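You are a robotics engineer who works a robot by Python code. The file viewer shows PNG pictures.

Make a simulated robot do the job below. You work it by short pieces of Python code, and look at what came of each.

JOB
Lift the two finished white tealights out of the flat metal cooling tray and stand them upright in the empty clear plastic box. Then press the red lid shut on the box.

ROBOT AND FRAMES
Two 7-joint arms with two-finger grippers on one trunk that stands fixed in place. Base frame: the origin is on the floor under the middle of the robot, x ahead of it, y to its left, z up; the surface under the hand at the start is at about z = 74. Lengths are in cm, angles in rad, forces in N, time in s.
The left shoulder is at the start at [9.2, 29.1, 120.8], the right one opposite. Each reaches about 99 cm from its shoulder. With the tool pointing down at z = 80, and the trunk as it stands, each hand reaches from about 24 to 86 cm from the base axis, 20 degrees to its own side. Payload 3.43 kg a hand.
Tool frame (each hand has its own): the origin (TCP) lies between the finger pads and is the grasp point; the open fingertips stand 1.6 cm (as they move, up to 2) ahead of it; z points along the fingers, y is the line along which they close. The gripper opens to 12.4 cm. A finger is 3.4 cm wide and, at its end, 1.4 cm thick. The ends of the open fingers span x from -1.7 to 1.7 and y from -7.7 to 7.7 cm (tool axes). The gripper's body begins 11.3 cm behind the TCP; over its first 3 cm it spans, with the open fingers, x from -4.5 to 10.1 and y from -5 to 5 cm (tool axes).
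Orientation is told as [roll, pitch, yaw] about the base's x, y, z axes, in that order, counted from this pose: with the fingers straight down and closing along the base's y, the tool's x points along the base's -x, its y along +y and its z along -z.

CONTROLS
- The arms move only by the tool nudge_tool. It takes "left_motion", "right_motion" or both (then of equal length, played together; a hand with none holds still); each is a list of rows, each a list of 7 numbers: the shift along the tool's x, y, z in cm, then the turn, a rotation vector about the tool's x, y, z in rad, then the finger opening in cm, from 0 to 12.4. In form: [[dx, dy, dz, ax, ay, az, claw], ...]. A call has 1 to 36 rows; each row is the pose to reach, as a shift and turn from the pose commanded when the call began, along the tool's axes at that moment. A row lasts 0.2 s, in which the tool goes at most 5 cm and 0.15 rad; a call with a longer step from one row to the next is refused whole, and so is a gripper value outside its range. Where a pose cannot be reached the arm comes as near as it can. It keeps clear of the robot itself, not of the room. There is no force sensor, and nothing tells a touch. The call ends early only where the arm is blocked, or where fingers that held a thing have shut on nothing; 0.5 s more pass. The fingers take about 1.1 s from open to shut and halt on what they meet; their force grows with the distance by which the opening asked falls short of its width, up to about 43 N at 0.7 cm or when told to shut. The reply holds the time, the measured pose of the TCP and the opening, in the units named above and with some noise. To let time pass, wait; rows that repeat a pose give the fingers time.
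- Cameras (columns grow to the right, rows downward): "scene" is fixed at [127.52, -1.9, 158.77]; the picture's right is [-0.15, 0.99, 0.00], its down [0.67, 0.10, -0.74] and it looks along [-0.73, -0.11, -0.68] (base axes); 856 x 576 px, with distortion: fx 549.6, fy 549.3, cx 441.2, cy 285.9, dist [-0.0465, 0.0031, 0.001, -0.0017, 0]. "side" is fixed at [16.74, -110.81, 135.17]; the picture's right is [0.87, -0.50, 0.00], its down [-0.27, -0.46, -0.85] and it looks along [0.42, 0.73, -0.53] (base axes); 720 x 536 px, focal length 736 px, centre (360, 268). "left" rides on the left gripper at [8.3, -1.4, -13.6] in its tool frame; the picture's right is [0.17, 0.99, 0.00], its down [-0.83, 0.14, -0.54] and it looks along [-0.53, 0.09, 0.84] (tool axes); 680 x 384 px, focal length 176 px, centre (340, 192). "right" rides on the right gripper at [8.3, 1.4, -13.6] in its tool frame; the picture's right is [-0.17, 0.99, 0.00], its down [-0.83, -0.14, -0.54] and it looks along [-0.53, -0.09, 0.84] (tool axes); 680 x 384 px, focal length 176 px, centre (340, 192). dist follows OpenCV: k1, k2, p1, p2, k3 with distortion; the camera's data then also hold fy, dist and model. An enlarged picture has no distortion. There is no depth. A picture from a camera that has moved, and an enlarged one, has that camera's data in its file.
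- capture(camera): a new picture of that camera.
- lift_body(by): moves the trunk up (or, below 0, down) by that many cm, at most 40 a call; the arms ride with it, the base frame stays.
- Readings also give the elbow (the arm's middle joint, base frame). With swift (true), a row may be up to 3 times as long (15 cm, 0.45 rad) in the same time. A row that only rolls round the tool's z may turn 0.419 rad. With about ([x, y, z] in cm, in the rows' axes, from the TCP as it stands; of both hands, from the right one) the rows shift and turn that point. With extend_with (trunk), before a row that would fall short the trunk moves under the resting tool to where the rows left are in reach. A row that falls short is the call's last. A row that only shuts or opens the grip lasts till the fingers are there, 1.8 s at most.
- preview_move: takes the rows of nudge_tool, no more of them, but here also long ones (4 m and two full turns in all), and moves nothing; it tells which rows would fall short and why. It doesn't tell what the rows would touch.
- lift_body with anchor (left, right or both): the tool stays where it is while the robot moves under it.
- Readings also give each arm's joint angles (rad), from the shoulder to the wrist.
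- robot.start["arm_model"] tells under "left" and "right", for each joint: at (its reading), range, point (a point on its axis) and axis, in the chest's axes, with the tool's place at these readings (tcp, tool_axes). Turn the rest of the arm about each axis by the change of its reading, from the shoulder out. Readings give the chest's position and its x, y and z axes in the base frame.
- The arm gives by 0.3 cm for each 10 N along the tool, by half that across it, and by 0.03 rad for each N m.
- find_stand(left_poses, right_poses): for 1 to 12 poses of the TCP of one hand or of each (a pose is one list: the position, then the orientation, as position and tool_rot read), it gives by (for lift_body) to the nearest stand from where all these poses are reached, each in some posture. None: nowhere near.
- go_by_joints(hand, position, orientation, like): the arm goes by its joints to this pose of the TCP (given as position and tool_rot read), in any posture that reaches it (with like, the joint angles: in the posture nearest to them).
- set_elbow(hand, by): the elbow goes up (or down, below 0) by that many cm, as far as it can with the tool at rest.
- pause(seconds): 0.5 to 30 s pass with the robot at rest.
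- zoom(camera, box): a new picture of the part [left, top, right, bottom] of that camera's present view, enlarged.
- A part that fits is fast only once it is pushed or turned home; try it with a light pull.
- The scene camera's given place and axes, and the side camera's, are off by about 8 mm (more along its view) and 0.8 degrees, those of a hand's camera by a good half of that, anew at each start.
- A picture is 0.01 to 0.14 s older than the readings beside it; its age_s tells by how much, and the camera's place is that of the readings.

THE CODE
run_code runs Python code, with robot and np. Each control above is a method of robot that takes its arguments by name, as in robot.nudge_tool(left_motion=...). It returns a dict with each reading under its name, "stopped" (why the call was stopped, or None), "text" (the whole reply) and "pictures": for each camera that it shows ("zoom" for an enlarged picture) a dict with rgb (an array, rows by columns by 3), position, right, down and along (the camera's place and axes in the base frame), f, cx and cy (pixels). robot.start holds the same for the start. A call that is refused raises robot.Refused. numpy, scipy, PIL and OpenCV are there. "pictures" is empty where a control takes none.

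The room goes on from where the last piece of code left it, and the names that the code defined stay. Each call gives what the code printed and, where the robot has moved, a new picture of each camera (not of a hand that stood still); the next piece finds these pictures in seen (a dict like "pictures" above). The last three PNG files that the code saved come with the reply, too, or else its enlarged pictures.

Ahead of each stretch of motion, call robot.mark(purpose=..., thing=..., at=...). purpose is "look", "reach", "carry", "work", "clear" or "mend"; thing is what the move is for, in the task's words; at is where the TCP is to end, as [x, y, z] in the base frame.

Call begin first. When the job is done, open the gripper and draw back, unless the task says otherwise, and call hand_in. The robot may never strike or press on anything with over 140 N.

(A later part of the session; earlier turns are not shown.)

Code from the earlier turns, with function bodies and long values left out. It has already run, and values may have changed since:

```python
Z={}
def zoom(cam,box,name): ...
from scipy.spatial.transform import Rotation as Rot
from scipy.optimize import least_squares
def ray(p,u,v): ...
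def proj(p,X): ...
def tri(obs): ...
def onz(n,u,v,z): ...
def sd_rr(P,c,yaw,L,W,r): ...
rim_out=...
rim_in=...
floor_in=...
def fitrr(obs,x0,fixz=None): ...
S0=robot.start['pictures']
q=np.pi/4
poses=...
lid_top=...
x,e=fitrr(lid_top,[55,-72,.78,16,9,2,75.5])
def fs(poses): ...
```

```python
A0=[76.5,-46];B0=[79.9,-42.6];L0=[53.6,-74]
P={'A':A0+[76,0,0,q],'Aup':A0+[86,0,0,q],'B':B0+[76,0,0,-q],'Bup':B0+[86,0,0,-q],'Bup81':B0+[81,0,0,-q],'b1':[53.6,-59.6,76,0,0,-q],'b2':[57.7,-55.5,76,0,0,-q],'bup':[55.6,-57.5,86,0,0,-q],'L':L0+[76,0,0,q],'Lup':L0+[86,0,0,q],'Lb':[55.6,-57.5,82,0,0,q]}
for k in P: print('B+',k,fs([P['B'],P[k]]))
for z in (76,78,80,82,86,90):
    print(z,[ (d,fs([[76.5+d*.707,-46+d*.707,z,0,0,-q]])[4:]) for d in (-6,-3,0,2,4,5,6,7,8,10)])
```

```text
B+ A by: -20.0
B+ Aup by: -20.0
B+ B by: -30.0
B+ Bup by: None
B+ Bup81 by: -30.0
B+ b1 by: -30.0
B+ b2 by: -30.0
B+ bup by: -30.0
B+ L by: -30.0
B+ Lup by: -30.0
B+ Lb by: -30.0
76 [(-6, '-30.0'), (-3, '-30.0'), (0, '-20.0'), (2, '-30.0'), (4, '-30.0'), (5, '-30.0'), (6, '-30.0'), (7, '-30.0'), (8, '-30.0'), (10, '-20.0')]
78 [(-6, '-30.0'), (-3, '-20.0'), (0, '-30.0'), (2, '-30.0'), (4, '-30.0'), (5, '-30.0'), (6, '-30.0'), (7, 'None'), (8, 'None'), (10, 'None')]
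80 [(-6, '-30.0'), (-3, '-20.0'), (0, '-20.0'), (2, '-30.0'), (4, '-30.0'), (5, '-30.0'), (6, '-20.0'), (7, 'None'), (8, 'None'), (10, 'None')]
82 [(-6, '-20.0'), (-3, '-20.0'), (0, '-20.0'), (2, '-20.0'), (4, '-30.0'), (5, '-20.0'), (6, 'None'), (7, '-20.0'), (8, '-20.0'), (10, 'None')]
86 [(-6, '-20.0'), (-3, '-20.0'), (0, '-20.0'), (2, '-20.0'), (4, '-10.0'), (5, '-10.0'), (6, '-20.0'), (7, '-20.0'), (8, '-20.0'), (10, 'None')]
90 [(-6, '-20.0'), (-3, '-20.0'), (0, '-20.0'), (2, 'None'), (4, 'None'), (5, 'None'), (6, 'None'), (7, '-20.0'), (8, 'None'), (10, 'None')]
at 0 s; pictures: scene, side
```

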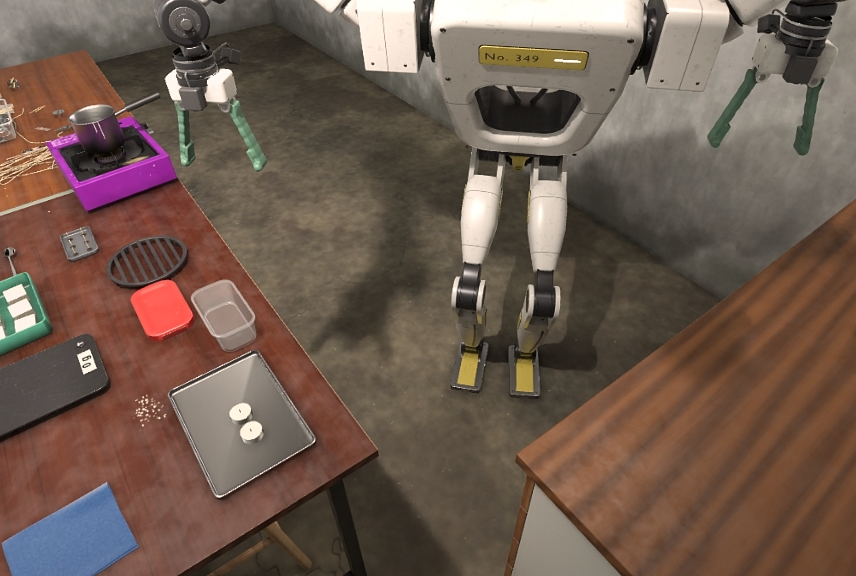

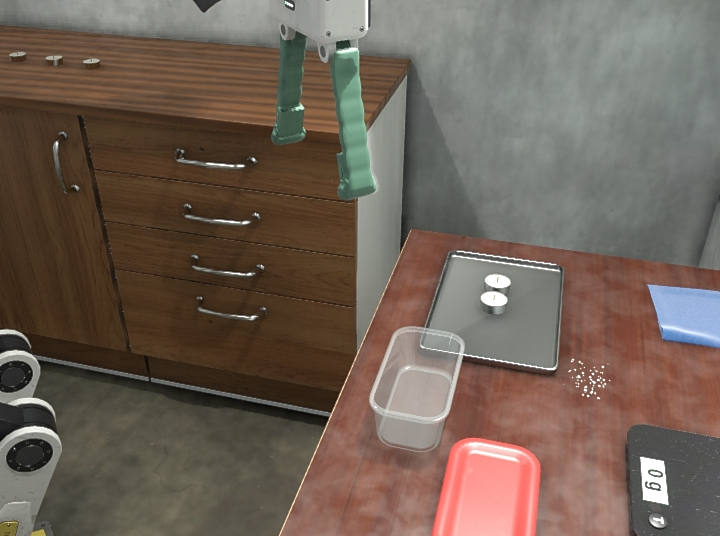

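```python
AM=robot.start['arm_model']['right']
def fk(qv,cp,cR):
    R=np.eye(3);t=np.zeros(3);pts=[]
    for i in range(7):
        a=np.array(AM['axis'][i]);a=a/np.linalg.norm(a);p=np.array(AM['point'][i])
        pts.append(cp+cR@(R@p+t))
        Ri=Rot.from_rotvec(a*(qv[i]-AM['at'][i])).as_matrix();ti=p-Ri@p
        t=R@ti+t;R=R@Ri
    return cp+cR@(R@np.array(AM['tcp'])+t),cR@R@np.array(AM['tool_axes']).T,pts
R0=np.diag([-1.,1,-1])
def Rt(rpy): return Rot.from_euler('xyz',rpy).as_matrix()@R0
st=robot.start
cp=np.array(st['chest position']);cR=np.array(st['chest axes']).T
print(fk(st['right_joint angles'],cp,cR)[:2])
rng=np.array(AM['range'])
def ik(pose,q0,cp,cR):
    def f(qv):
        p,R,_=fk(qv,cp,cR)
        return np.r_[p-pose[:3],30*Rot.from_matrix(R@Rt(pose[3:]).T).as_rotvec(),0.05*(qv-q0)]
    s=least_squares(f,np.clip(q0,rng[:,0]+1e-3,rng[:,1]-1e-3),bounds=(rng[:,0],rng[:,1]))
    return s.x,np.linalg.norm(s.fun[:6])
for dz in (-12,-16,-20,-24):
    print(dz)
    for k in P:
        qq,e=ik(np.array(P[k]),np.array(st['right_joint angles']),cp+[0,0,dz],cR)
        print('  ',k,qq.round(2),round(e,2),fk(qq,cp+[0,0,dz],cR)[2][3].round(0))
```

```text
(array([ 45.29540656, -53.86785042, 108.18680323]), array([[-9.99937146e-01,  4.25395996e-04, -1.86377955e-03],
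       [ 3.69092293e-04,  9.99999303e-01,  1.14202816e-03],
       [ 1.86423809e-03,  1.12533869e-03, -9.99936563e-01]]))
-12
   A [-0.95  2.57  1.38  0.77 -1.4   0.14  1.  ] 3.82 [ 43. -47. 110.]
   Aup [-0.74  2.57  1.24  0.83 -1.47  0.27  1.03] 4.31 [ 42. -47. 116.]
   B [-0.96  2.57  1.44  0.84 -1.35  0.08  2.63] 6.35 [ 43. -47. 110.]
   Bup [-0.8   2.57  1.4   0.86 -1.47  0.15  2.65] 6.75 [ 43. -47. 115.]
   Bup81 [-0.89  2.57  1.43  0.85 -1.42  0.11  2.64] 6.42 [ 43. -47. 112.]
   b1 [-0.25  2.22  0.26  1.6  -0.88  0.4   2.89] 0.0 [ 29. -59. 123.]
   b2 [-0.36  2.32  0.35  1.55 -0.86  0.44  2.98] 0.0 [ 33. -56. 123.]
   bup [-0.09  2.31  0.27  1.58 -1.01  0.55  2.89] 0.0 [ 28. -57. 128.]
   L [-0.34  2.31 -0.12  1.21 -0.49  0.75  1.23] 0.0 [ 31. -58. 122.]
   Lup [-0.15  2.39 -0.23  1.23 -0.58  0.88  1.18] 0.0 [ 30. -56. 128.]
   Lb [-0.13  2.41  0.07  1.63 -0.72  0.57  1.45] 0.0 [ 30. -54. 129.]
-16
   A [-0.88  2.57  1.38  0.78 -1.45  0.15  0.99] 3.88 [ 43. -47. 108.]
   Aup [-0.65  2.57  1.15  0.87 -1.47  0.35  1.06] 4.84 [ 41. -48. 115.]
   B [-0.9   2.57  1.43  0.85 -1.41  0.1   2.64] 6.39 [ 43. -47. 108.]
   Bup [-0.71  2.57  1.31  0.89 -1.47  0.23  2.67] 7.22 [ 42. -47. 114.]
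   Bup81 [-0.82  2.57  1.42  0.85 -1.47  0.13  2.64] 6.66 [ 43. -47. 110.]
   b1 [-0.16  2.23  0.24  1.61 -0.94  0.45  2.87] 0.0 [ 28. -59. 121.]
   b2 [-0.27  2.33  0.34  1.56 -0.91  0.49  2.96] 0.0 [ 32. -56. 121.]
   bup [-0.03  2.35  0.26  1.56 -1.07  0.62  2.85] 0.0 [ 27. -56. 126.]
   L [-0.25  2.34 -0.17  1.23 -0.54  0.79  1.21] 0.0 [ 31. -57. 120.]
   Lup [-0.09  2.44 -0.28  1.22 -0.58  0.96  1.17] 0.0 [ 29. -55. 126.]
   Lb [-0.05  2.44  0.05  1.62 -0.76  0.64  1.43] 0.0 [ 29. -54. 127.]
-20
   A [-0.79  2.57  1.29  0.81 -1.47  0.23  1.02] 4.11 [ 43. -47. 107.]
   Aup [-0.56  2.57  1.08  0.9  -1.47  0.41  1.07] 5.56 [ 40. -48. 114.]
   B [-0.84  2.57  1.43  0.85 -1.46  0.12  2.64] 6.59 [ 43. -47. 106.]
   Bup [-0.62  2.57  1.24  0.91 -1.47  0.3   2.69] 7.87 [ 41. -47. 112.]
   Bup81 [-0.73  2.57  1.33  0.88 -1.47  0.21  2.67] 7.08 [ 42. -47. 109.]
   b1 [-0.07  2.25  0.22  1.61 -1.    0.51  2.85] 0.0 [ 27. -58. 119.]
   b2 [-0.19  2.35  0.32  1.56 -0.97  0.54  2.94] 0.0 [ 31. -56. 119.]
   bup [ 0.03  2.39  0.25  1.53 -1.13  0.69  2.81] 0.0 [ 27. -55. 124.]
   L [-0.18  2.37 -0.21  1.23 -0.57  0.85  1.19] 0.0 [ 30. -56. 119.]
   Lup [-0.05  2.49 -0.34  1.19 -0.57  1.04  1.17] 0.0 [ 29. -53. 123.]
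   Lb [ 0.02  2.48  0.03  1.61 -0.8   0.71  1.41] 0.0 [ 28. -53. 125.]
-24
   A [-0.7   2.57  1.19  0.85 -1.47  0.31  1.05] 4.55 [ 42. -47. 106.]
   Aup [-0.48  2.57  1.03  0.93 -1.47  0.46  1.09] 6.45 [ 39. -48. 112.]
   B [-0.75  2.57  1.35  0.87 -1.47  0.19  2.66] 6.96 [ 42. -47. 104.]
   Bup [-0.54  2.57  1.18  0.94 -1.47  0.35  2.7 ] 8.68 [ 40. -47. 111.]
   Bup81 [-0.64  2.57  1.26  0.91 -1.47  0.28  2.69] 7.69 [ 41. -47. 108.]
   b1 [-0.    2.28  0.21  1.6  -1.06  0.57  2.82] 0.0 [ 26. -58. 117.]
   b2 [-0.12  2.38  0.31  1.54 -1.03  0.61  2.91] 0.0 [ 30. -55. 117.]
   bup [ 0.07  2.44  0.23  1.47 -1.18  0.77  2.75] 0.0 [ 26. -53. 122.]
   L [-0.12  2.42 -0.26  1.23 -0.58  0.92  1.18] 0.0 [ 29. -55. 117.]
   Lup [-0.02  2.54 -0.39  1.16 -0.54  1.13  1.18] 0.0 [ 29. -52. 121.]
   Lb [ 0.07  2.52  0.01  1.58 -0.82  0.79  1.39] 0.0 [ 27. -51. 123.]
at 0 s; pictures: none, as the robot has not moved
```

```python
def margin(qv): return np.minimum(qv-rng[:,0],rng[:,1]-qv).min()
rs=np.random.RandomState(0)
def sols(pose,cp,cR,n=40):
    out=[]
    for i in range(n):
        q0=rs.uniform(rng[:,0],rng[:,1]); qq,e=ik(np.array(pose),q0,cp,cR)
        if e<0.1: out.append(qq)
    out.sort(key=lambda v:-margin(v)); return out
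for k in ('A','B','b2','L'):
    print(k)
    for s in sols(P[k],cp+[0,0,-20],cR,30)[:6]: print('   ',s.round(2),round(margin(s),2),fk(s,cp+[0,0,-20],cR)[2][3].round(0))
```

```text
A
    [ 2.03  0.34  0.23  0.18 -1.22 -1.78  0.07] 0.14 [ 45. -42. 100.]
    [ 2.05  0.34  0.2   0.16 -1.22 -1.75  0.07] 0.12 [ 45. -42. 101.]
    [ 2.12  0.14 -0.02  0.03  1.19 -1.6  -2.12] 0.0 [ 47. -34. 103.]
B
    [ 1.93  0.22  0.22  0.41 -0.71 -1.83  1.21] 0.17 [ 46. -38.  96.]
    [ 1.93  0.15 -0.14  0.41  0.71 -1.83 -0.02] 0.17 [ 47. -34.  96.]
    [ 1.91  0.16 -0.14  0.46  0.66 -1.85  0.02] 0.15 [ 47. -35.  95.]
    [ 1.85  0.19  0.21  0.58 -0.46 -1.89  0.99] 0.11 [ 46. -37.  93.]
    [ 1.85  0.17 -0.09  0.58  0.45 -1.9   0.21] 0.11 [ 46. -35.  93.]
    [ 1.81  0.18  0.04  0.66  0.07 -1.91  0.54] 0.1 [ 46. -36.  92.]
b2
    [ 2.74  0.06  2.26  1.58  0.83  0.59 -2.44] 0.23 [ 42. -34. 121.]
    [ 2.76  0.08  2.3   1.59  0.78  0.61 -2.46] 0.21 [ 41. -34. 121.]
    [ 2.8   0.93 -2.45  1.49 -1.28  0.4   2.81] 0.11 [ 30. -59. 114.]
    [ 2.63  1.01 -2.13  1.45 -1.47  0.27  2.74] 0.0 [ 30. -60. 110.]
    [-0.16  2.41  0.21  1.58 -0.85  0.59  3.  ] 0.0 [ 31. -54. 121.]
    [-0.16  2.41  0.21  1.58 -0.85  0.59  3.  ] 0.0 [ 31. -54. 121.]
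L
    [-0.24  2.22  0.17  1.11 -1.05  0.7   0.86] 0.34 [ 29. -59. 115.]
    [-0.21  2.26  0.06  1.15 -0.94  0.75  0.94] 0.31 [ 29. -59. 116.]
    [-0.29  2.18  0.31  1.07 -1.18  0.64  0.77] 0.29 [ 28. -60. 114.]
    [-0.18  2.35 -0.16  1.22 -0.64  0.84  1.14] 0.21 [ 30. -57. 118.]
    [2.54 0.45 1.96 1.04 1.26 0.58 2.41] 0.21 [ 40. -49. 113.]
    [-0.18  2.36 -0.19  1.23 -0.6   0.84  1.17] 0.2 [ 30. -56. 118.]
at 0 s; pictures: none, as the robot has not moved
```

```python
cmd={'p':np.array([45.41,-53.94,108.1]),'R':Rt([0,0,0]),'g':12.4}
def row(p,R,g):
    return list(cmd['R'].T@(np.array(p)-cmd['p']))+list(Rot.from_matrix(cmd['R'].T@R).as_rotvec())+[g]
for tgt,yw in (([76.5,-46,83],q),([76.5,-46,76],q),([79.9,-42.6,76],-q),([53.6,-74,76],q)):
    print(robot.preview_move(right_motion=[row(tgt,Rt([0,0,yw]),6)])['text'])
```

```text
right hand would fall short: row 1 (row 1: joint 2, 5 at its end (1 is at the shoulder); short by 6.9 cm and 0.14 rad; another posture of the arm reaches the last pose; with extend_with the robot looks for a place from which the rows are in reach)
right hand would fall short: row 1 (row 1: joint 2 at its end (1 is at the shoulder); short by 8.7 cm and 0.14 rad; another posture of the arm reaches the last pose; with extend_with the robot looks for a place from which the rows are in reach)
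right hand would fall short: row 1 (row 1: joint 2, 5 at its end (1 is at the shoulder); short by 12.9 cm and 0.209 rad; the last pose is in reach with the trunk moved by -15.0 cm; with extend_with the robot looks for a place from which the rows are in reach)
every row is in reach
at 0 s; pictures: scene, side
```

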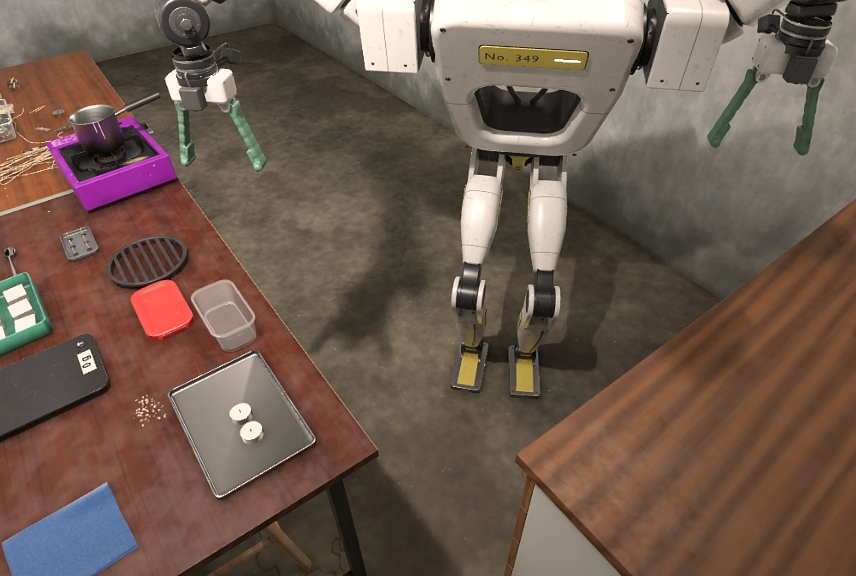

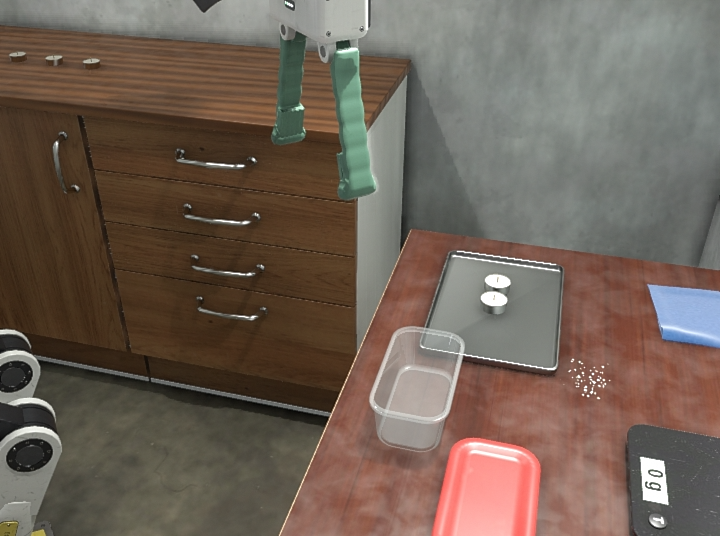

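```python
import time
AX=[np.array(a)/np.linalg.norm(a) for a in AM['axis']];PT=[np.array(p) for p in AM['point']];AT=np.array(AM['at'])
KS=[np.array([[0,-a[2],a[1]],[a[2],0,-a[0]],[-a[1],a[0],0]]) for a in AX];K2=[k@k for k in KS]
TA=Rot.from_matrix(np.array(AM['tool_axes']).T).as_matrix()
cR=Rot.from_matrix(cR).as_matrix()
def fkj(qv,cp,cR):
    R=cR.copy();t=cp.astype(float).copy();pts=[];axs=[]
    for i in range(7):
        pts.append(R@PT[i]+t);axs.append(R@AX[i])
        d=qv[i]-AT[i];Ri=np.eye(3)+np.sin(d)*KS[i]+(1-np.cos(d))*K2[i]
        t=R@(PT[i]-Ri@PT[i])+t;R=R@Ri
    p=R@np.array(AM['tcp'])+t
    axs=np.array(axs);pts=np.array(pts)
    return p,R@TA,pts,np.vstack([np.cross(axs,p-pts).T,axs.T])
from scipy.optimize import minimize
def ikm(p,R,q0,cp,cR):
    # maximise joint margin
    def ceq(x):
        pp,RR,_,J=fkj(x[:7],cp,cR);return np.r_[(pp-p)/30,Rot.from_matrix(RR@R.T).as_rotvec()]
    def jeq(x):
        J=fkj(x[:7],cp,cR)[3];J[:3]/=30;return np.c_[J,np.zeros(6)]
    G=np.vstack([np.c_[np.eye(7),-np.ones(7)],np.c_[-np.eye(7),-np.ones(7)]]);h=np.r_[-rng[:,0],rng[:,1]]
    s=minimize(lambda x:-x[7]+0.005*np.sum((x[:7]-q0)**2),np.r_[q0,margin(q0)],jac=lambda x:np.r_[0.01*(x[:7]-q0),-1],constraints=[{'type':'eq','fun':ceq,'jac':jeq},{'type':'ineq','fun':lambda x:G@x+h,'jac':lambda x:G}],method='SLSQP',options={'maxiter':100})
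    return s.x[:7],s.x[7],np.linalg.norm(ceq(s.x))
q00=np.array(st['right_joint angles'])
for dz in (0,-8):
  for nm,XY in (('A',A0),('B',B0)):
    for yaw in (45,15):
      for tilt in (10,20,25,30):
        qq,m,e=ikm(np.array(XY+[77.]),Rt([0,-np.radians(tilt),np.radians(yaw)]),np.array([-.8,2.5,1.1,.9,-1.1,.2,1.2]),cp+[0,0,dz],cR)
        print(dz,nm,yaw,tilt,qq.round(2),round(m,2),round(e,3))
```

```text
0 A 45 10 [-1.    2.69  0.73  0.67 -0.75  0.68  1.34] -0.13 0.0
0 A 45 20 [-1.08  2.51  1.13  0.77 -0.84  0.47  1.12] 0.06 0.0
0 A 45 25 [-1.03  2.44  0.96  0.91 -0.58  0.52  1.29] 0.12 0.0
0 A 45 30 [-0.99  2.41  0.81  0.98 -0.34  0.54  1.43] 0.16 0.0
0 A 15 10 [-1.07  2.63  1.12  0.68 -1.02  0.32  1.61] -0.07 0.0
0 A 15 20 [-1.02  2.44  1.07  1.05 -0.76  0.17  1.78] 0.13 0.0
0 A 15 25 [-0.97  2.39  0.95  1.17 -0.58  0.13  1.87] 0.18 0.0
0 A 15 30 [-0.94  2.35  0.84  1.25 -0.41  0.08  1.92] 0.21 0.0
0 B 45 10 [-1.02  2.84  0.41  0.54 -0.39  0.88  1.71] -0.27 0.0
0 B 45 20 [-1.04  2.66  0.83  0.66 -0.61  0.65  1.37] -0.1 0.0
0 B 45 25 [-1.08  2.58  1.02  0.72 -0.65  0.57  1.26] -0.01 0.0
0 B 45 30 [-1.09  2.51  1.03  0.8  -0.53  0.54  1.3 ] 0.06 0.0
0 B 15 10 [-1.01  2.82  0.64  0.6  -0.69  0.66  1.99] -0.25 0.0
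0 B 15 20 [-1.14  2.56  1.35  0.82 -0.92  0.1   1.61] 0.01 0.0
0 B 15 25 [-1.07  2.49  1.14  1.01 -0.7   0.12  1.79] 0.08 0.0
0 B 15 30 [-1.03  2.44  1.    1.12 -0.51  0.08  1.88] 0.13 0.0
-8 A 45 10 [-0.88  2.64  0.86  0.73 -0.99  0.62  1.19] -0.08 0.0
-8 A 45 20 [-0.97  2.45  1.25  0.86 -1.04  0.4   1.06] 0.12 0.0
-8 A 45 25 [-0.96  2.37  1.2   0.97 -0.89  0.43  1.14] 0.19 0.0
-8 A 45 30 [-0.9   2.32  1.04  1.07 -0.67  0.49  1.26] 0.25 0.0
-8 A 15 10 [-0.98  2.58  1.29  0.75 -1.22  0.22  1.54] -0.01 0.0
-8 A 15 20 [-0.96  2.37  1.28  1.11 -0.99  0.1   1.71] 0.19 0.0
-8 A 15 25 [-0.9   2.31  1.13  1.25 -0.82  0.09  1.8 ] 0.25 0.0
-8 A 15 30 [-0.85  2.26  1.02  1.34 -0.65  0.06  1.85] 0.3 0.0
-8 B 45 10 [-0.86  2.8   0.51  0.66 -0.64  0.86  1.53] -0.23 0.0
-8 B 45 20 [-0.92  2.6   0.97  0.75 -0.85  0.59  1.24] -0.04 0.0
-8 B 45 25 [-0.97  2.51  1.15  0.81 -0.87  0.5   1.17] 0.05 0.0
-8 B 45 30 [-1.01  2.43  1.26  0.88 -0.83  0.45  1.14] 0.13 0.0
-8 B 15 10 [-0.89  2.77  0.79  0.67 -0.93  0.6   1.82] -0.2 0.0
-8 B 15 20 [-1.05  2.5   1.47  0.91 -1.09  0.04  1.6 ] 0.06 0.0
-8 B 15 25 [-1.01  2.42  1.34  1.08 -0.92  0.05  1.72] 0.15 0.0
-8 B 15 30 [-0.95  2.36  1.18  1.22 -0.74  0.04  1.81] 0.2 0.0
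at 0 s; pictures: none, as the robot has not moved
```

```python
def best(p,R,cp,cR,n=25,flt=None):
    out=[]
    for i in range(n):
        q0=rs.uniform([1.2,-.2,-2.5,.2,-1.3,-1.9,-2.8],[2.9,1.3,2.5,1.8,1.3,1.9,2.8])
        qq,m,e=ikm(np.array(p,float),R,q0,cp,cR)
        if e<2e-3 and m>-0.02 and all(np.abs(qq-o[0]).max()>0.6 for o in out): out.append((qq,m))
    out.sort(key=lambda v:-v[1]);return out
for dz in (-4,-10,-15):
  for nm,p,yaw in (('A',A0+[76],45),('B',B0+[76],-45),('Bup',B0+[80],-45),('box',[55.6,-57.5,84],-45)):
    print(dz,nm)
    for qq,m in best(p,Rt([0,0,np.radians(yaw)]),cp+[0,0,dz],cR)[:6]:
        print('    ',qq.round(2),round(m,2),fkj(qq,cp+[0,0,dz],cR)[2][3].round(0))
```

```text
-4 A
     [ 1.69  0.15  0.06  0.46  0.81 -1.59 -1.76] 0.42 [ 45. -35. 103.]
     [ 1.68  0.3   0.16  0.46 -0.81 -1.59 -0.31] 0.42 [ 43. -41. 103.]
-4 B
     [ 1.73  0.17  0.08  0.38  0.   -1.54  0.59] 0.34 [ 45. -36. 105.]
-4 Bup
     [ 1.77  0.14  0.03  0.42  0.43 -1.62  0.22] 0.38 [ 46. -34. 106.]
-4 box
     [ 2.49  0.05  2.11  1.56  1.01  0.36 -2.4 ] 0.45 [ 46. -34. 129.]
     [-0.54  2.09  0.81  1.51 -1.23  0.24  2.77] 0.23 [ 29. -61. 124.]
     [ 2.61  1.05 -2.33  1.51 -1.23  0.24  2.77] 0.23 [ 29. -61. 124.]
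-10 A
     [ 1.8   0.31  0.2   0.37 -1.06 -1.67 -0.09] 0.34 [ 44. -42. 102.]
     [ 1.81  0.15 -0.04  0.37  1.06 -1.67 -1.98] 0.34 [ 46. -35. 102.]
-10 B
     [ 1.8   0.23  0.12  0.4  -0.55 -1.65  1.08] 0.36 [ 45. -38. 101.]
     [ 1.81  0.13  0.01  0.4   0.55 -1.65  0.11] 0.36 [ 46. -34. 101.]
-10 Bup
     [ 1.88  0.24  0.14  0.35 -0.7  -1.69  1.21] 0.32 [ 46. -39. 104.]
     [ 1.88  0.13 -0.05  0.35  0.7  -1.69 -0.02] 0.32 [ 47. -34. 104.]
-10 box
     [ 2.59  0.03  2.05  1.57  1.08  0.44 -2.38] 0.38 [ 44. -33. 126.]
     [-0.32  2.14  0.64  1.54 -1.25  0.36  2.79] 0.22 [ 28. -60. 123.]
     [ 2.78  1.03 -2.41  1.53 -1.31  0.32  2.76] 0.16 [ 28. -61. 122.]
-15 A
     [ 1.91  0.32  0.24  0.3  -1.17 -1.75  0.01] 0.26 [ 45. -42. 100.]
     [ 1.92  0.16 -0.13  0.3   1.18 -1.75 -2.08] 0.26 [ 47. -35. 100.]
     [ 1.65  0.2   0.25  0.85 -0.34 -1.95 -0.76] 0.05 [ 44. -38.  91.]
-15 B
     [ 1.9   0.13 -0.06  0.34  0.72 -1.7  -0.04] 0.3 [ 47. -34. 100.]
-15 Bup
     [ 1.97  0.25  0.17  0.29 -0.78 -1.75  1.29] 0.26 [ 46. -39. 103.]
     [ 1.98  0.13 -0.11  0.29  0.79 -1.75 -0.1 ] 0.26 [ 47. -34. 103.]
-15 box
     [ 2.65  0.01  1.99  1.56  1.15  0.52 -2.35] 0.31 [ 43. -32. 124.]
at 0 s; pictures: none, as the robot has not moved
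```

```python
def md(p,yaw,tilt,dz):
    bst=None
    for q0 in ([1.4,.4,0.1,.9,0,-1.8,0.3-np.radians(yaw)],[1.6,.6,0.4,.7,-1.0,-1.8,0.8-np.radians(yaw)]):
        qq,m,e=ikm(np.array(p,float),Rt([0,-np.radians(tilt),np.radians(yaw)]),np.array(q0),cp+[0,0,dz],cR)
        if e<2e-3 and (bst is None or m>bst[1]): bst=(qq,m)
    return bst if bst else (np.zeros(7),np.nan)
for tilt in (0,6,10):
  for dz in (-3,0,3,6,10,15,20):
    print(tilt,dz,[(nm,round(float(md(p,yaw,t,dz)[1]),2)) for nm,p,yaw,t in (('A',A0+[76],45,tilt),('B',B0+[76],-45,tilt),('bx',[53.6,-59.6,76],-45,tilt),('bxup',[53.6,-59.6,84],-45,tilt),('L',L0+[76],45,0),('Lup',L0+[84],45,0),('Lb',[55.6,-57.5,84],45,0))])
print(md([53.6,-59.6,84],-45,0,0),md([53.6,-59.6,84],-45,0,10))
```

```text
0 -3 [('A', 0.43), ('B', 0.27), ('bx', -0.08), ('bxup', -0.26), ('L', 0.1), ('Lup', -0.06), ('Lb', -0.25)]
0 0 [('A', 0.46), ('B', nan), ('bx', -0.01), ('bxup', -0.19), ('L', 0.2), ('Lup', -0.0), ('Lb', -0.18)]
0 3 [('A', 0.47), ('B', nan), ('bx', 0.07), ('bxup', -0.13), ('L', 0.33), ('Lup', 0.06), ('Lb', -0.12)]
0 6 [('A', -1957542054289.56), ('B', nan), ('bx', 0.14), ('bxup', -0.05), ('L', 0.46), ('Lup', 0.13), ('Lb', -0.05)]
0 10 [('A', nan), ('B', nan), ('bx', 0.25), ('bxup', 0.04), ('L', 0.59), ('Lup', 0.29), ('Lb', 0.05)]
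0 15 [('A', nan), ('B', nan), ('bx', 0.45), ('bxup', 0.17), ('L', 0.58), ('Lup', 0.49), ('Lb', 0.18)]
0 20 [('A', nan), ('B', nan), ('bx', 0.65), ('bxup', 0.31), ('L', nan), ('Lup', 0.6), ('Lb', 0.33)]
6 -3 [('A', 0.47), ('B', 0.49), ('bx', -0.01), ('bxup', -0.2), ('L', 0.1), ('Lup', -0.06), ('Lb', -0.25)]
6 0 [('A', 0.51), ('B', 0.52), ('bx', 0.06), ('bxup', -0.13), ('L', 0.2), ('Lup', -0.0), ('Lb', -0.18)]
6 3 [('A', 0.53), ('B', 0.37), ('bx', 0.14), ('bxup', -0.06), ('L', 0.33), ('Lup', 0.06), ('Lb', -0.12)]
6 6 [('A', 0.49), ('B', nan), ('bx', 0.22), ('bxup', 0.01), ('L', 0.46), ('Lup', 0.13), ('Lb', -0.05)]
6 10 [('A', nan), ('B', nan), ('bx', 0.32), ('bxup', 0.11), ('L', 0.59), ('Lup', 0.29), ('Lb', 0.05)]
6 15 [('A', nan), ('B', nan), ('bx', 0.52), ('bxup', 0.24), ('L', 0.58), ('Lup', 0.49), ('Lb', 0.18)]
6 20 [('A', nan), ('B', nan), ('bx', 0.71), ('bxup', 0.4), ('L', nan), ('Lup', 0.6), ('Lb', 0.33)]
10 -3 [('A', 0.48), ('B', 0.54), ('bx', 0.04), ('bxup', -0.15), ('L', 0.1), ('Lup', -0.06), ('Lb', -0.25)]
10 0 [('A', 0.53), ('B', 0.57), ('bx', 0.12), ('bxup', -0.08), ('L', 0.2), ('Lup', -0.0), ('Lb', -0.18)]
10 3 [('A', 0.56), ('B', 0.57), ('bx', 0.19), ('bxup', -0.01), ('L', 0.33), ('Lup', 0.06), ('Lb', -0.12)]
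10 6 [('A', 0.57), ('B', 0.41), ('bx', 0.27), ('bxup', 0.07), ('L', 0.46), ('Lup', 0.13), ('Lb', -0.05)]
10 10 [('A', 0.29), ('B', nan), ('bx', 0.38), ('bxup', 0.17), ('L', 0.59), ('Lup', 0.29), ('Lb', 0.05)]
10 15 [('A', nan), ('B', nan), ('bx', 0.58), ('bxup', 0.3), ('L', 0.58), ('Lup', 0.49), ('Lb', 0.18)]
10 20 [('A', nan), ('B', nan), ('bx', 0.76), ('bxup', 0.46), ('L', nan), ('Lup', 0.6), ('Lb', 0.33)]
(array([ 1.0568935 ,  0.305354  ,  0.53205402,  1.63462484, -0.01178922,
       -2.20082217,  0.18913715]), np.float64(-0.19369217221176926)) (array([ 0.96113185,  0.24958627,  0.56222306,  1.5061154 , -0.02236843,
       -1.96468844,  0.1967193 ]), np.float64(0.04244155550827869))
at 0 s; pictures: none, as the robot has not moved
```

```python
TILT=np.radians(10)
qA,m=md(A0+[88],45,10,0);print(qA.round(2),m)
qA2,e=ik(np.array(A0+[88,0,-TILT,q]),np.array([1.5,.25,0.1,.7,0,-1.6,-1.0]),cp,cR);print(qA2.round(2),e)
for s in np.linspace(0,1,11):
    p,R,pts,_=fkj(q00+(qA2-q00)*s,cp,cR);print(round(s,1),p.round(0),R[:,2].round(2),pts[3].round(0))
```

```text
[ 1.73  0.28  0.55  0.56 -1.27 -1.81 -0.02] 0.19834548502359078
[ 1.53  0.17  0.31  1.01 -0.   -1.89 -1.11] 9.24073660963845e-05
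0.0 [ 45. -54. 108.] [-0.  0. -1.] [ 17. -57. 147.]
0.1 [ 55. -58. 111.] [ 0.4   0.04 -0.92] [ 13. -62. 141.]
0.2 [ 62. -63. 116.] [ 0.72  0.01 -0.7 ] [ 12. -65. 134.]
0.3 [ 67. -70. 121.] [ 0.89 -0.12 -0.43] [ 11. -67. 126.]
0.4 [ 68. -78. 123.] [ 0.92 -0.32 -0.24] [ 13. -67. 119.]
0.5 [ 68. -85. 120.] [ 0.83 -0.52 -0.18] [ 16. -66. 112.]
0.6 [ 68. -89. 114.] [ 0.7  -0.65 -0.29] [ 21. -63. 106.]
0.7 [ 70. -87. 104.] [ 0.57 -0.65 -0.51] [ 27. -58. 102.]
0.8 [ 72. -78.  95.] [ 0.44 -0.48 -0.75] [ 32. -52. 100.]
0.9 [ 75. -64.  89.] [ 0.31 -0.2  -0.93] [ 37. -45. 100.]
1.0 [ 77. -46.  88.] [ 0.12  0.12 -0.98] [ 42. -37. 102.]
at 0 s; pictures: none, as the robot has not moved
```

```python
robot.mark(purpose='reach',thing='first white tealight',at=[76.3,-46.2,76.2])
try:
    r=robot.go_by_joints(hand='right',position=[75.8,-46.6,88],orientation=[0,-float(TILT),q],like=[float(v) for v in qA2])
    print(r['text'])
except robot.Refused as e: print('refused',e)
```

```text
time_s: 9.0
left_position: [40.72, 37.13, 116.68]
left_tool_rot: [0.0, 0.0, -0.001]
left_finger_gap: 12.4
left_joint angles: [0.438, 2.4, 0.607, 2.199, -1.25, 0.85, 2.67]
left_elbow: [15.72, 53.66, 149.59]
right_position: [75.83, -46.6, 88.11]
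right_tool_rot: [0.001, -0.18, 0.783]
right_finger_gap: 12.4
right_joint angles: [1.508, 0.18, 0.309, 1.044, 0.049, -1.904, -1.161]
right_elbow: [41.06, -37.24, 100.8]
trunk travel left (down, up): [-36.2, 22.9]
chest position: [7.45, 0.07, 122.03]
chest axes: [[0.8408, 0.0001, -0.5414], [-0.0001, 1.0, 0.0], [0.5414, 0.0, 0.8408]]
at 9 s; pictures: scene, right, side
```

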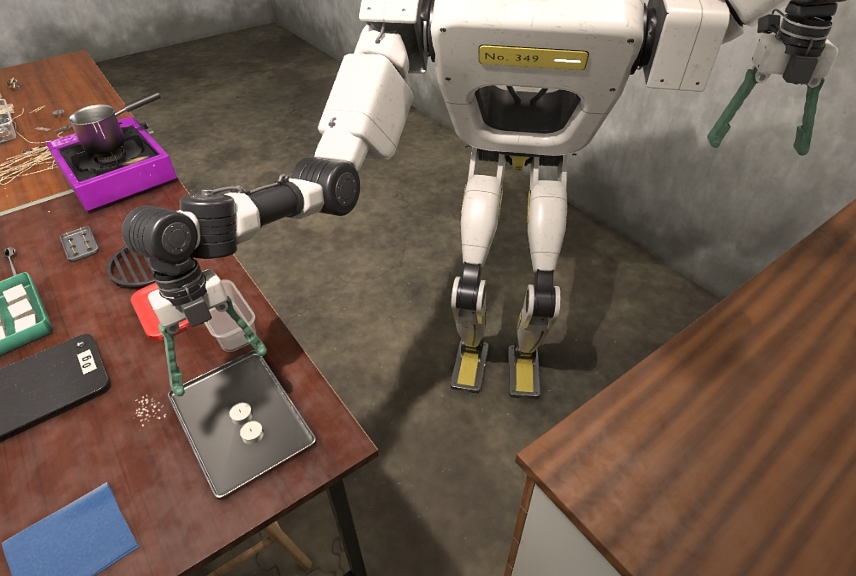

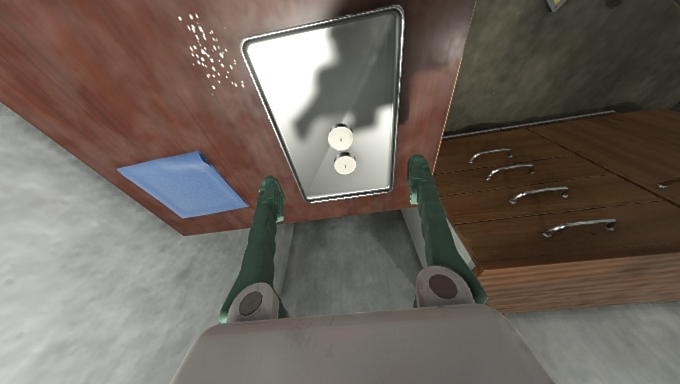

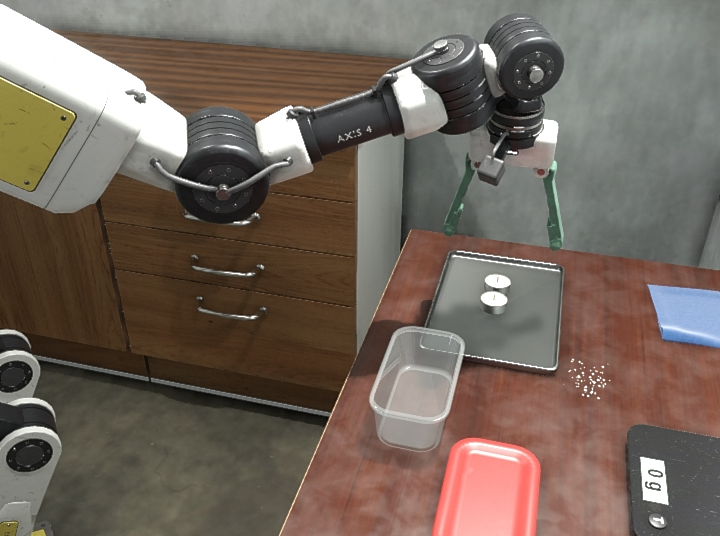

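```python
r1=r
zoom('right',[285,115,398,179],'r1_tl')
zoom('side',[425,150,585,325],'sd1')
zoom('scene',[150,300,290,450],'sc1')
```

```text
r1_tl (384, 680, 3) {'position': array([ 67.26, -53.2 ,  99.75]), 'right': array([-0.5788,  0.8151,  0.0276]), 'down': array([0.6092, 0.4096, 0.6791]), 'along': array([ 0.5422,  0.4098, -0.7335]), 'f': 1056.4, 'cx': 331.0, 'cy': 462.0, 'age_s': 0.094}
sd1 (536, 720, 3) {'position': array([  16.74, -110.81,  135.17]), 'right': array([ 0.8655, -0.5009,  0.    ]), 'down': array([-0.267 , -0.4614, -0.846 ]), 'along': array([ 0.4238,  0.7323, -0.5331]), 'f': 2255.3, 'cx': -84.1, 'cy': 361.4, 'age_s': 0.099}
sc1 (575, 856, 3) {'position': array([127.52,  -1.9 , 158.77]), 'right': array([-0.1517,  0.9884,  0.    ]), 'down': array([ 0.6692,  0.1027, -0.7359]), 'along': array([-0.7274, -0.1116, -0.6771]), 'f': 2073.7, 'cx': 1270.7, 'cy': -53.1, 'age_s': 0.111}
at 9 s; pictures: r1_tl.png, sd1.png, sc1.png
```

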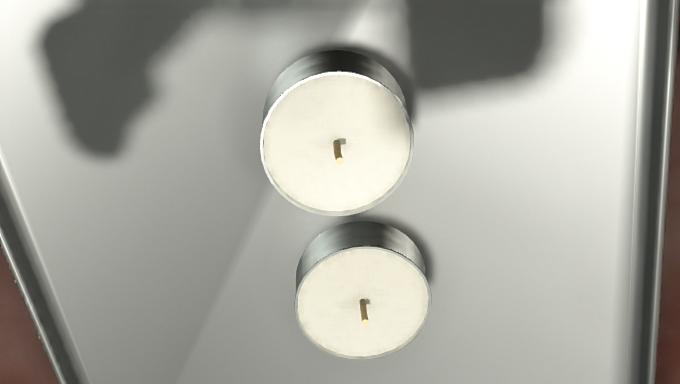

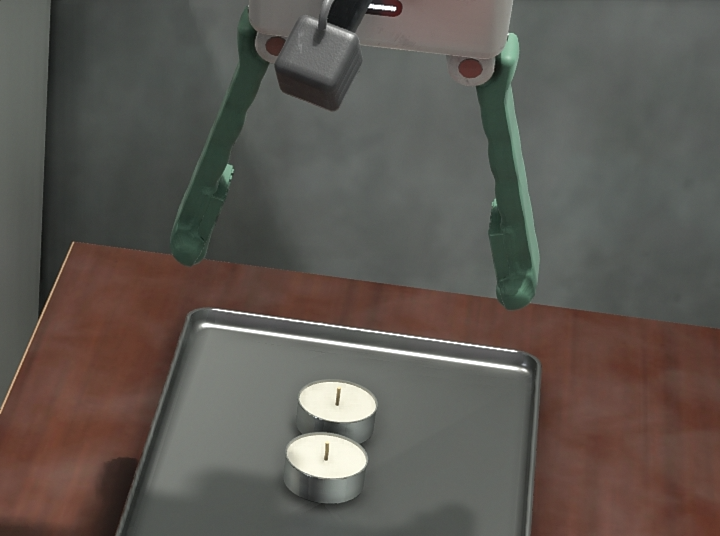

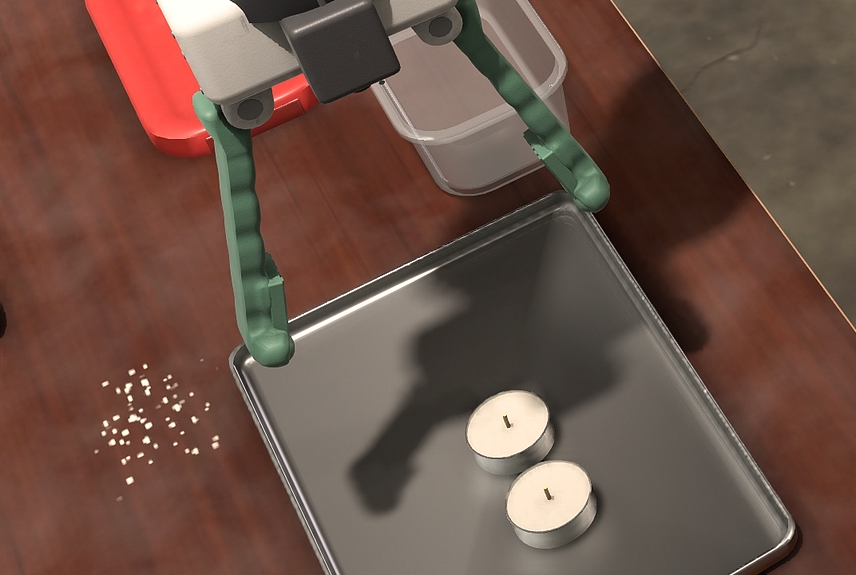

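```python
zoom('right',[215,215,485,368],'r_piv')
zoom('right',[150,0,430,158],'r1_far')
zoom('right',[225,140,465,276],'r1_fing')
```

```text
r_piv (384, 680, 3) {'position': array([ 67.26, -53.2 ,  99.75]), 'right': array([-0.5788,  0.8151,  0.0276]), 'down': array([0.6092, 0.4096, 0.6791]), 'along': array([ 0.5422,  0.4098, -0.7335]), 'f': 441.9, 'cx': 314.9, 'cy': -57.7, 'age_s': 0.094}
r1_far (384, 680, 3) {'position': array([ 67.26, -53.2 ,  99.75]), 'right': array([-0.5788,  0.8151,  0.0276]), 'down': array([0.6092, 0.4096, 0.6791]), 'along': array([ 0.5422,  0.4098, -0.7335]), 'f': 427.6, 'cx': 461.4, 'cy': 466.3, 'age_s': 0.094}
r1_fing (384, 680, 3) {'position': array([ 67.26, -53.2 ,  99.75]), 'right': array([-0.5788,  0.8151,  0.0276]), 'down': array([0.6092, 0.4096, 0.6791]), 'along': array([ 0.5422,  0.4098, -0.7335]), 'f': 497.1, 'cx': 325.9, 'cy': 146.8, 'age_s': 0.094}
at 9 s; pictures: r_piv.png, r1_far.png, r1_fing.png
```

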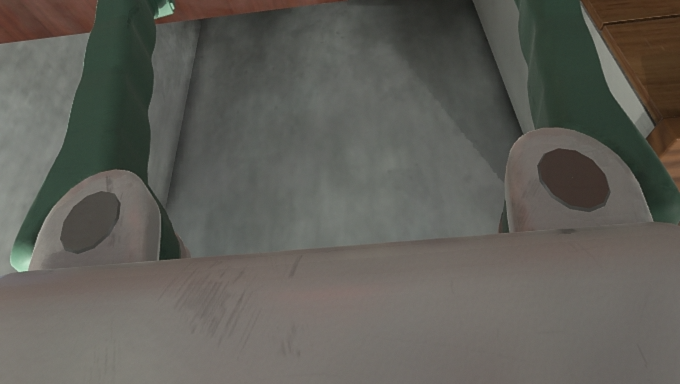

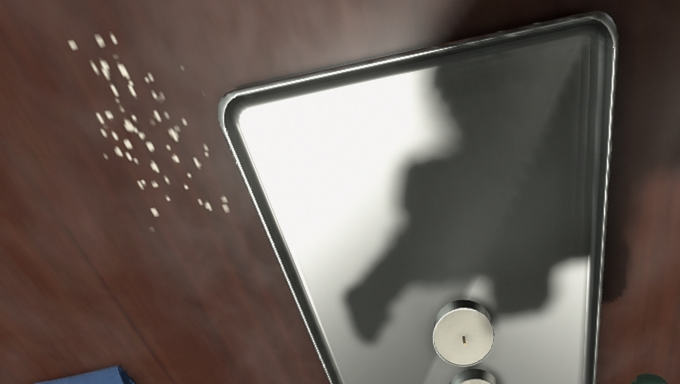

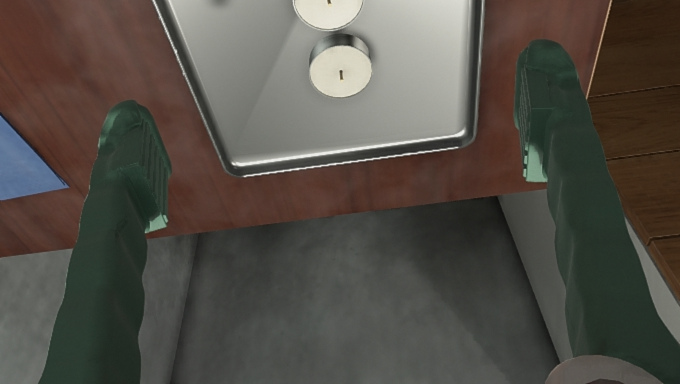

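```python
zoom('scene',[330,420,430,490],'sc_corner')
zoom('side',[545,340,635,410],'sd_crumb')
zoom('scene',[110,380,200,440],'sc_crumb')
```

```text
sc_corner (575, 856, 3) {'position': array([127.52,  -1.9 , 158.77]), 'right': array([-0.1517,  0.9884,  0.    ]), 'down': array([ 0.6692,  0.1027, -0.7359]), 'along': array([-0.7274, -0.1116, -0.6771]), 'f': 4445.2, 'cx': 925.1, 'cy': -1087.5, 'age_s': 0.111}
sd_crumb (536, 720, 3) {'position': array([  16.74, -110.81,  135.17]), 'right': array([ 0.8655, -0.5009,  0.    ]), 'down': array([-0.267 , -0.4614, -0.846 ]), 'along': array([ 0.4238,  0.7323, -0.5331]), 'f': 5638.1, 'cx': -1401.1, 'cy': -551.3, 'age_s': 0.099}
sc_crumb (575, 856, 3) {'position': array([127.52,  -1.9 , 158.77]), 'right': array([-0.1517,  0.9884,  0.    ]), 'down': array([ 0.6692,  0.1027, -0.7359]), 'along': array([-0.7274, -0.1116, -0.6771]), 'f': 5019.8, 'cx': 3076.1, 'cy': -861.5, 'age_s': 0.111}
at 9 s; pictures: sc_corner.png, sd_crumb.png, sc_crumb.png
```

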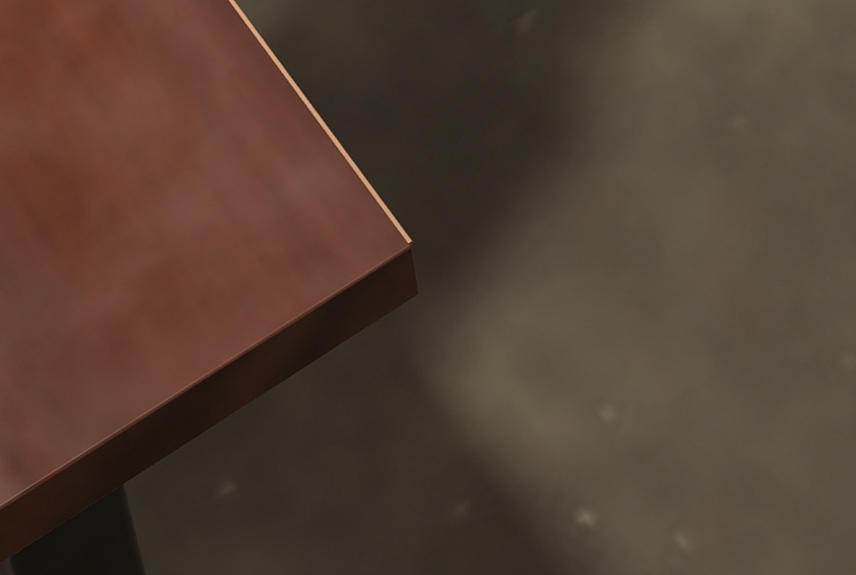

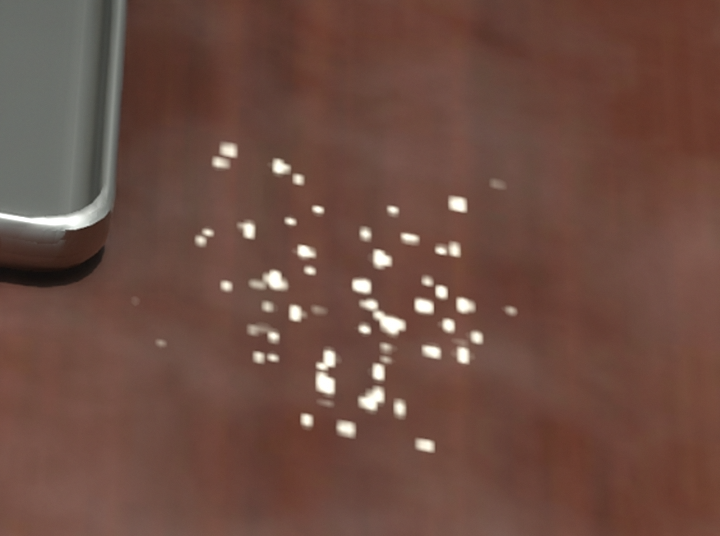

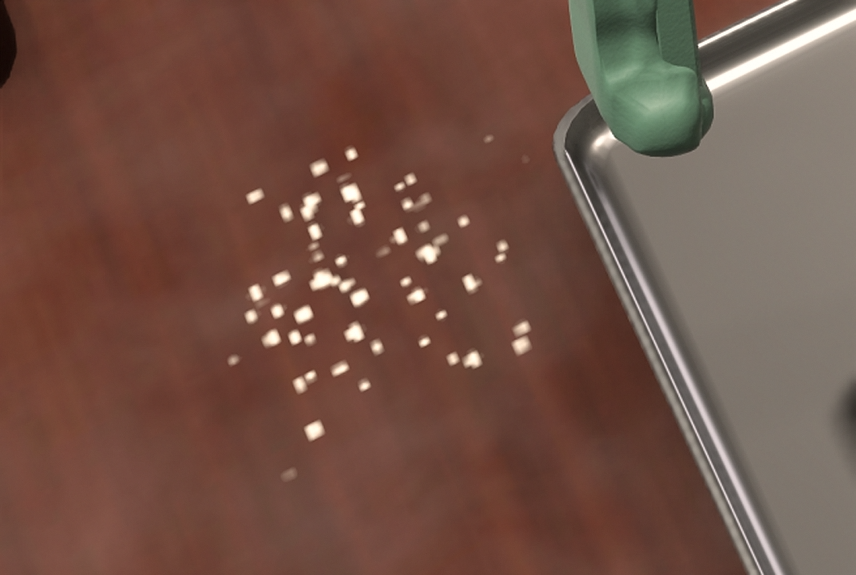

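```python
POSE={'R0':(np.array(st['right_position']),Rt(st['right_tool_rot'])),'L0':(np.array(st['left_position']),Rt(st['left_tool_rot'])),'R1':(np.array(r1['right_position']),Rt(r1['right_tool_rot']))}
PICPOSE={'r_box':'R0','r_tray':'R0','r_b2':'R0','r_lid':'R0','l_tray':'L0','r1_tl':'R1','r_piv':'R1','r1_far':'R1','r1_fing':'R1','left0':'L0'}
def camof(n): return 'scene' if n.startswith('sc') else 'side' if n.startswith('sd') else 'right' if n.startswith('r') else 'left'
PTS={'Ab':[('sc_tl',368,197),('sd_tl',350,315),('r_tray',287,227),('r1_tl',337,141),('l_tray',283,211)],
'At':[('sc_tl',359,170),('sd_tl',353,266),('r1_tl',339,161),('r_tray',289,234)],
'Bb':[('sc_tl',461,361),('sd_tl',384,154),('r_tray',335,257),('r1_tl',363,301),('l_tray',338,243)],
'Bt':[('sc_tl',452,335),('sd_tl',387,105),('r1_tl',365,321)],
'corner':[('sd1',73,242),('r_tray',641,197),('sc_corner',411,243),('l_tray',574,257)],
'c1':[('sc_crumb',314,430),('sd_crumb',457,204),('r1_far',155,212),('r_tray',60,285)],
'c2':[('sc_crumb',521,345),('sd_crumb',228,150),('r1_far',226,209),('r_tray',91,259)],
'c3':[('sc_crumb',254,196),('sd_crumb',425,445),('r1_far',73,45)]}
# pivot caps: (picture,pose,sx,sy,u,v)
PIV=[('sd_grip','R0',1,-1,342,131),('sd_grip','R0',1,1,240,77),('sc_grip','R0',-1,1,474,260),('sc_gripL','L0',-1,-1,398,236),('sc_gripL','L0',-1,1,605,247),
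('sd1','R1',1,-1,470,68),('sd1','R1',1,1,277,46),('sc1','R1',-1,-1,250,109),('sc1','R1',-1,1,439,25),('r_piv','R1',1,-1,91,221),('r_piv','R1',1,1,573,179),('left0','L0',1,-1,249,278),('left0','L0',1,1,435,294)]
CAMS=['scene','side','right','left']
def corr(n,ce,pe=None):
    p=Z[n];c=camof(n);e=ce[c]
    Rc=np.array([p['right'],p['down'],p['along']]).T;pos=np.array(p['position'])
    pos=pos+Rc@e[:3];Rc=Rc@Rot.from_rotvec(e[3:]).as_matrix()
    if pe is not None and n in PICPOSE and PICPOSE[n] in pe:
        d=pe[PICPOSE[n]];p0=POSE[PICPOSE[n]][0];dR=Rot.from_rotvec(d[3:]).as_matrix()
        pos=p0+d[:3]+dR@(pos-p0);Rc=dR@Rc
    return dict(position=pos,right=Rc[:,0],down=Rc[:,1],along=Rc[:,2],f=p['f'],cx=p['cx']-.5,cy=p['cy']-.5)
def ba():
    names=list(PTS);pn=list(POSE)
    X0=np.r_[np.zeros(24),np.zeros(6*len(pn)),[1.3,3.6,-10.5],np.concatenate([tri(PTS[k])[0] for k in names])]
    def un(x):
        ce={c:x[6*i:6*i+6] for i,c in enumerate(CAMS)};k=24
        pe={c:x[k+6*i:k+6*i+6] for i,c in enumerate(pn)};k+=6*len(pn)
        return ce,pe,x[k:k+3],{n:x[k+3+3*i:k+6+3*i] for i,n in enumerate(names)}
    def f(x):
        ce,pe,pv,X=un(x);r=[];C={}
        def cc(n):
            if n not in C: C[n]=corr(n,ce,pe)
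            return C[n]
        for k in names:
            for n,u,v in PTS[k]: r+=list((proj(cc(n),X[k])[0]-[u,v])/1.2)
        for n,ps,sx,sy,u,v in PIV:
            p,R=POSE[ps];d=pe[ps];W=p+d[:3]+Rot.from_rotvec(d[3:]).as_matrix()@R@(pv*[sx,sy,1])
            r+=list((proj(cc(n),W)[0]-[u,v])/1.2)
        r+=[(X['Ab'][2]-X['Bb'][2])/.03,(X['c1'][2]-X['c2'][2])/.05,(X['c1'][2]-X['c3'][2])/.05,(X['c1'][2]-.1-X['corner'][2])/.1]
        for c in CAMS:
            s=1 if c in('scene','side') else .55
            r+=list(ce[c]/(np.array([.6,.6,1,.01,.01,.01])*s))
        for c in pn: r+=list(pe[c]/np.array([.06]*3+[.002]*3))
        return np.array(r)
    s=least_squares(f,X0,x_scale='jac');cov=np.linalg.inv(s.jac.T@s.jac)
    return un(s.x),un(np.sqrt(np.diag(cov))),s.fun
(ce,pe,pv,X),sg,res=ba()
np.set_printoptions(suppress=True,precision=3,linewidth=160)
print(ce,pe,pv,sep='\n');print(res.round(1))
for k in X: print(k,X[k],sg[3][k])
```

```text
{'scene': array([-0.49 ,  0.094,  1.122, -0.007,  0.008,  0.006]), 'side': array([ 0.096,  0.082, -0.116, -0.002,  0.   , -0.007]), 'right': array([-0.339,  0.16 , -0.115,  0.001,  0.008, -0.004]), 'left': array([-0.049,  0.032, -0.122, -0.001,  0.002,  0.005])}
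{'R0': array([-0.01 ,  0.024,  0.026, -0.   ,  0.   ,  0.   ]), 'L0': array([ 0.005,  0.002, -0.006,  0.001,  0.   , -0.   ]), 'R1': array([ 0.006, -0.019, -0.016,  0.   , -0.   ,  0.002])}
[ 1.431  3.789 -9.928]
[-0.1 -0.6 -0.1 -0.2 -1.  -0.3 -0.3  0.8  0.5 -0.5  0.1  0.2  0.4 -0.2  0.7 -0.8 -0.   0.8 -0.2  0.5 -0.6  0.2 -0.3  0.1 -0.3 -0.  -0.   0.  -0.2  0.   0.2
  0.1  0.7  0.1  0.1  0.3 -0.3 -0.1  0.3  0.1 -0.8  0.4  0.  -0.1 -0.1  0.1 -0.2  0.3 -0.   0.4 -0.1 -0.1  0.3 -0.1 -0.3 -0.5  1.9 -1.1  0.2 -0.1 -0.   0.1
 -0.4  0.5 -0.3  0.6  0.5 -0.4 -0.1  0.3 -0.1 -0.2 -0.   0.1 -0.3 -0.2  0.  -0.5 -0.2 -0.5  0.4  0.5 -0.2 -0.3 -0.   0.2  0.  -0.2  0.   0.3 -0.7 -0.  -0.
 -0.2 -0.8  0.2  1.1 -0.7  0.8  0.6  0.2  0.1 -0.1 -0.2  0.  -0.7 -1.   0.5 -0.2  0.2  1.4 -0.8 -0.1  0.1 -0.2 -0.2  0.4  1.  -0.2  0.4  0.4 -0.2  0.   0.2
  0.1  0.  -0.1  0.3  0.  -0.1  0.1 -0.3 -0.3  0.2 -0.   0.8]
Ab [ 76.75  -45.669  75.078] [0.085 0.071 0.262]
At [ 76.744 -45.617  76.   ] [0.084 0.07  0.261]
Bb [ 80.16  -42.271  75.099] [0.085 0.072 0.261]
Bt [ 80.152 -42.227  76.048] [0.084 0.072 0.26 ]
corner [ 79.506 -20.115  73.425] [0.087 0.076 0.265]
c1 [ 81.125 -62.808  73.504] [0.105 0.097 0.265]
c2 [ 78.765 -59.831  73.504] [0.1   0.091 0.265]
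c3 [ 76.258 -66.911  73.504] [0.106 0.105 0.266]
at 9 s; pictures: none, as the robot has not moved
```

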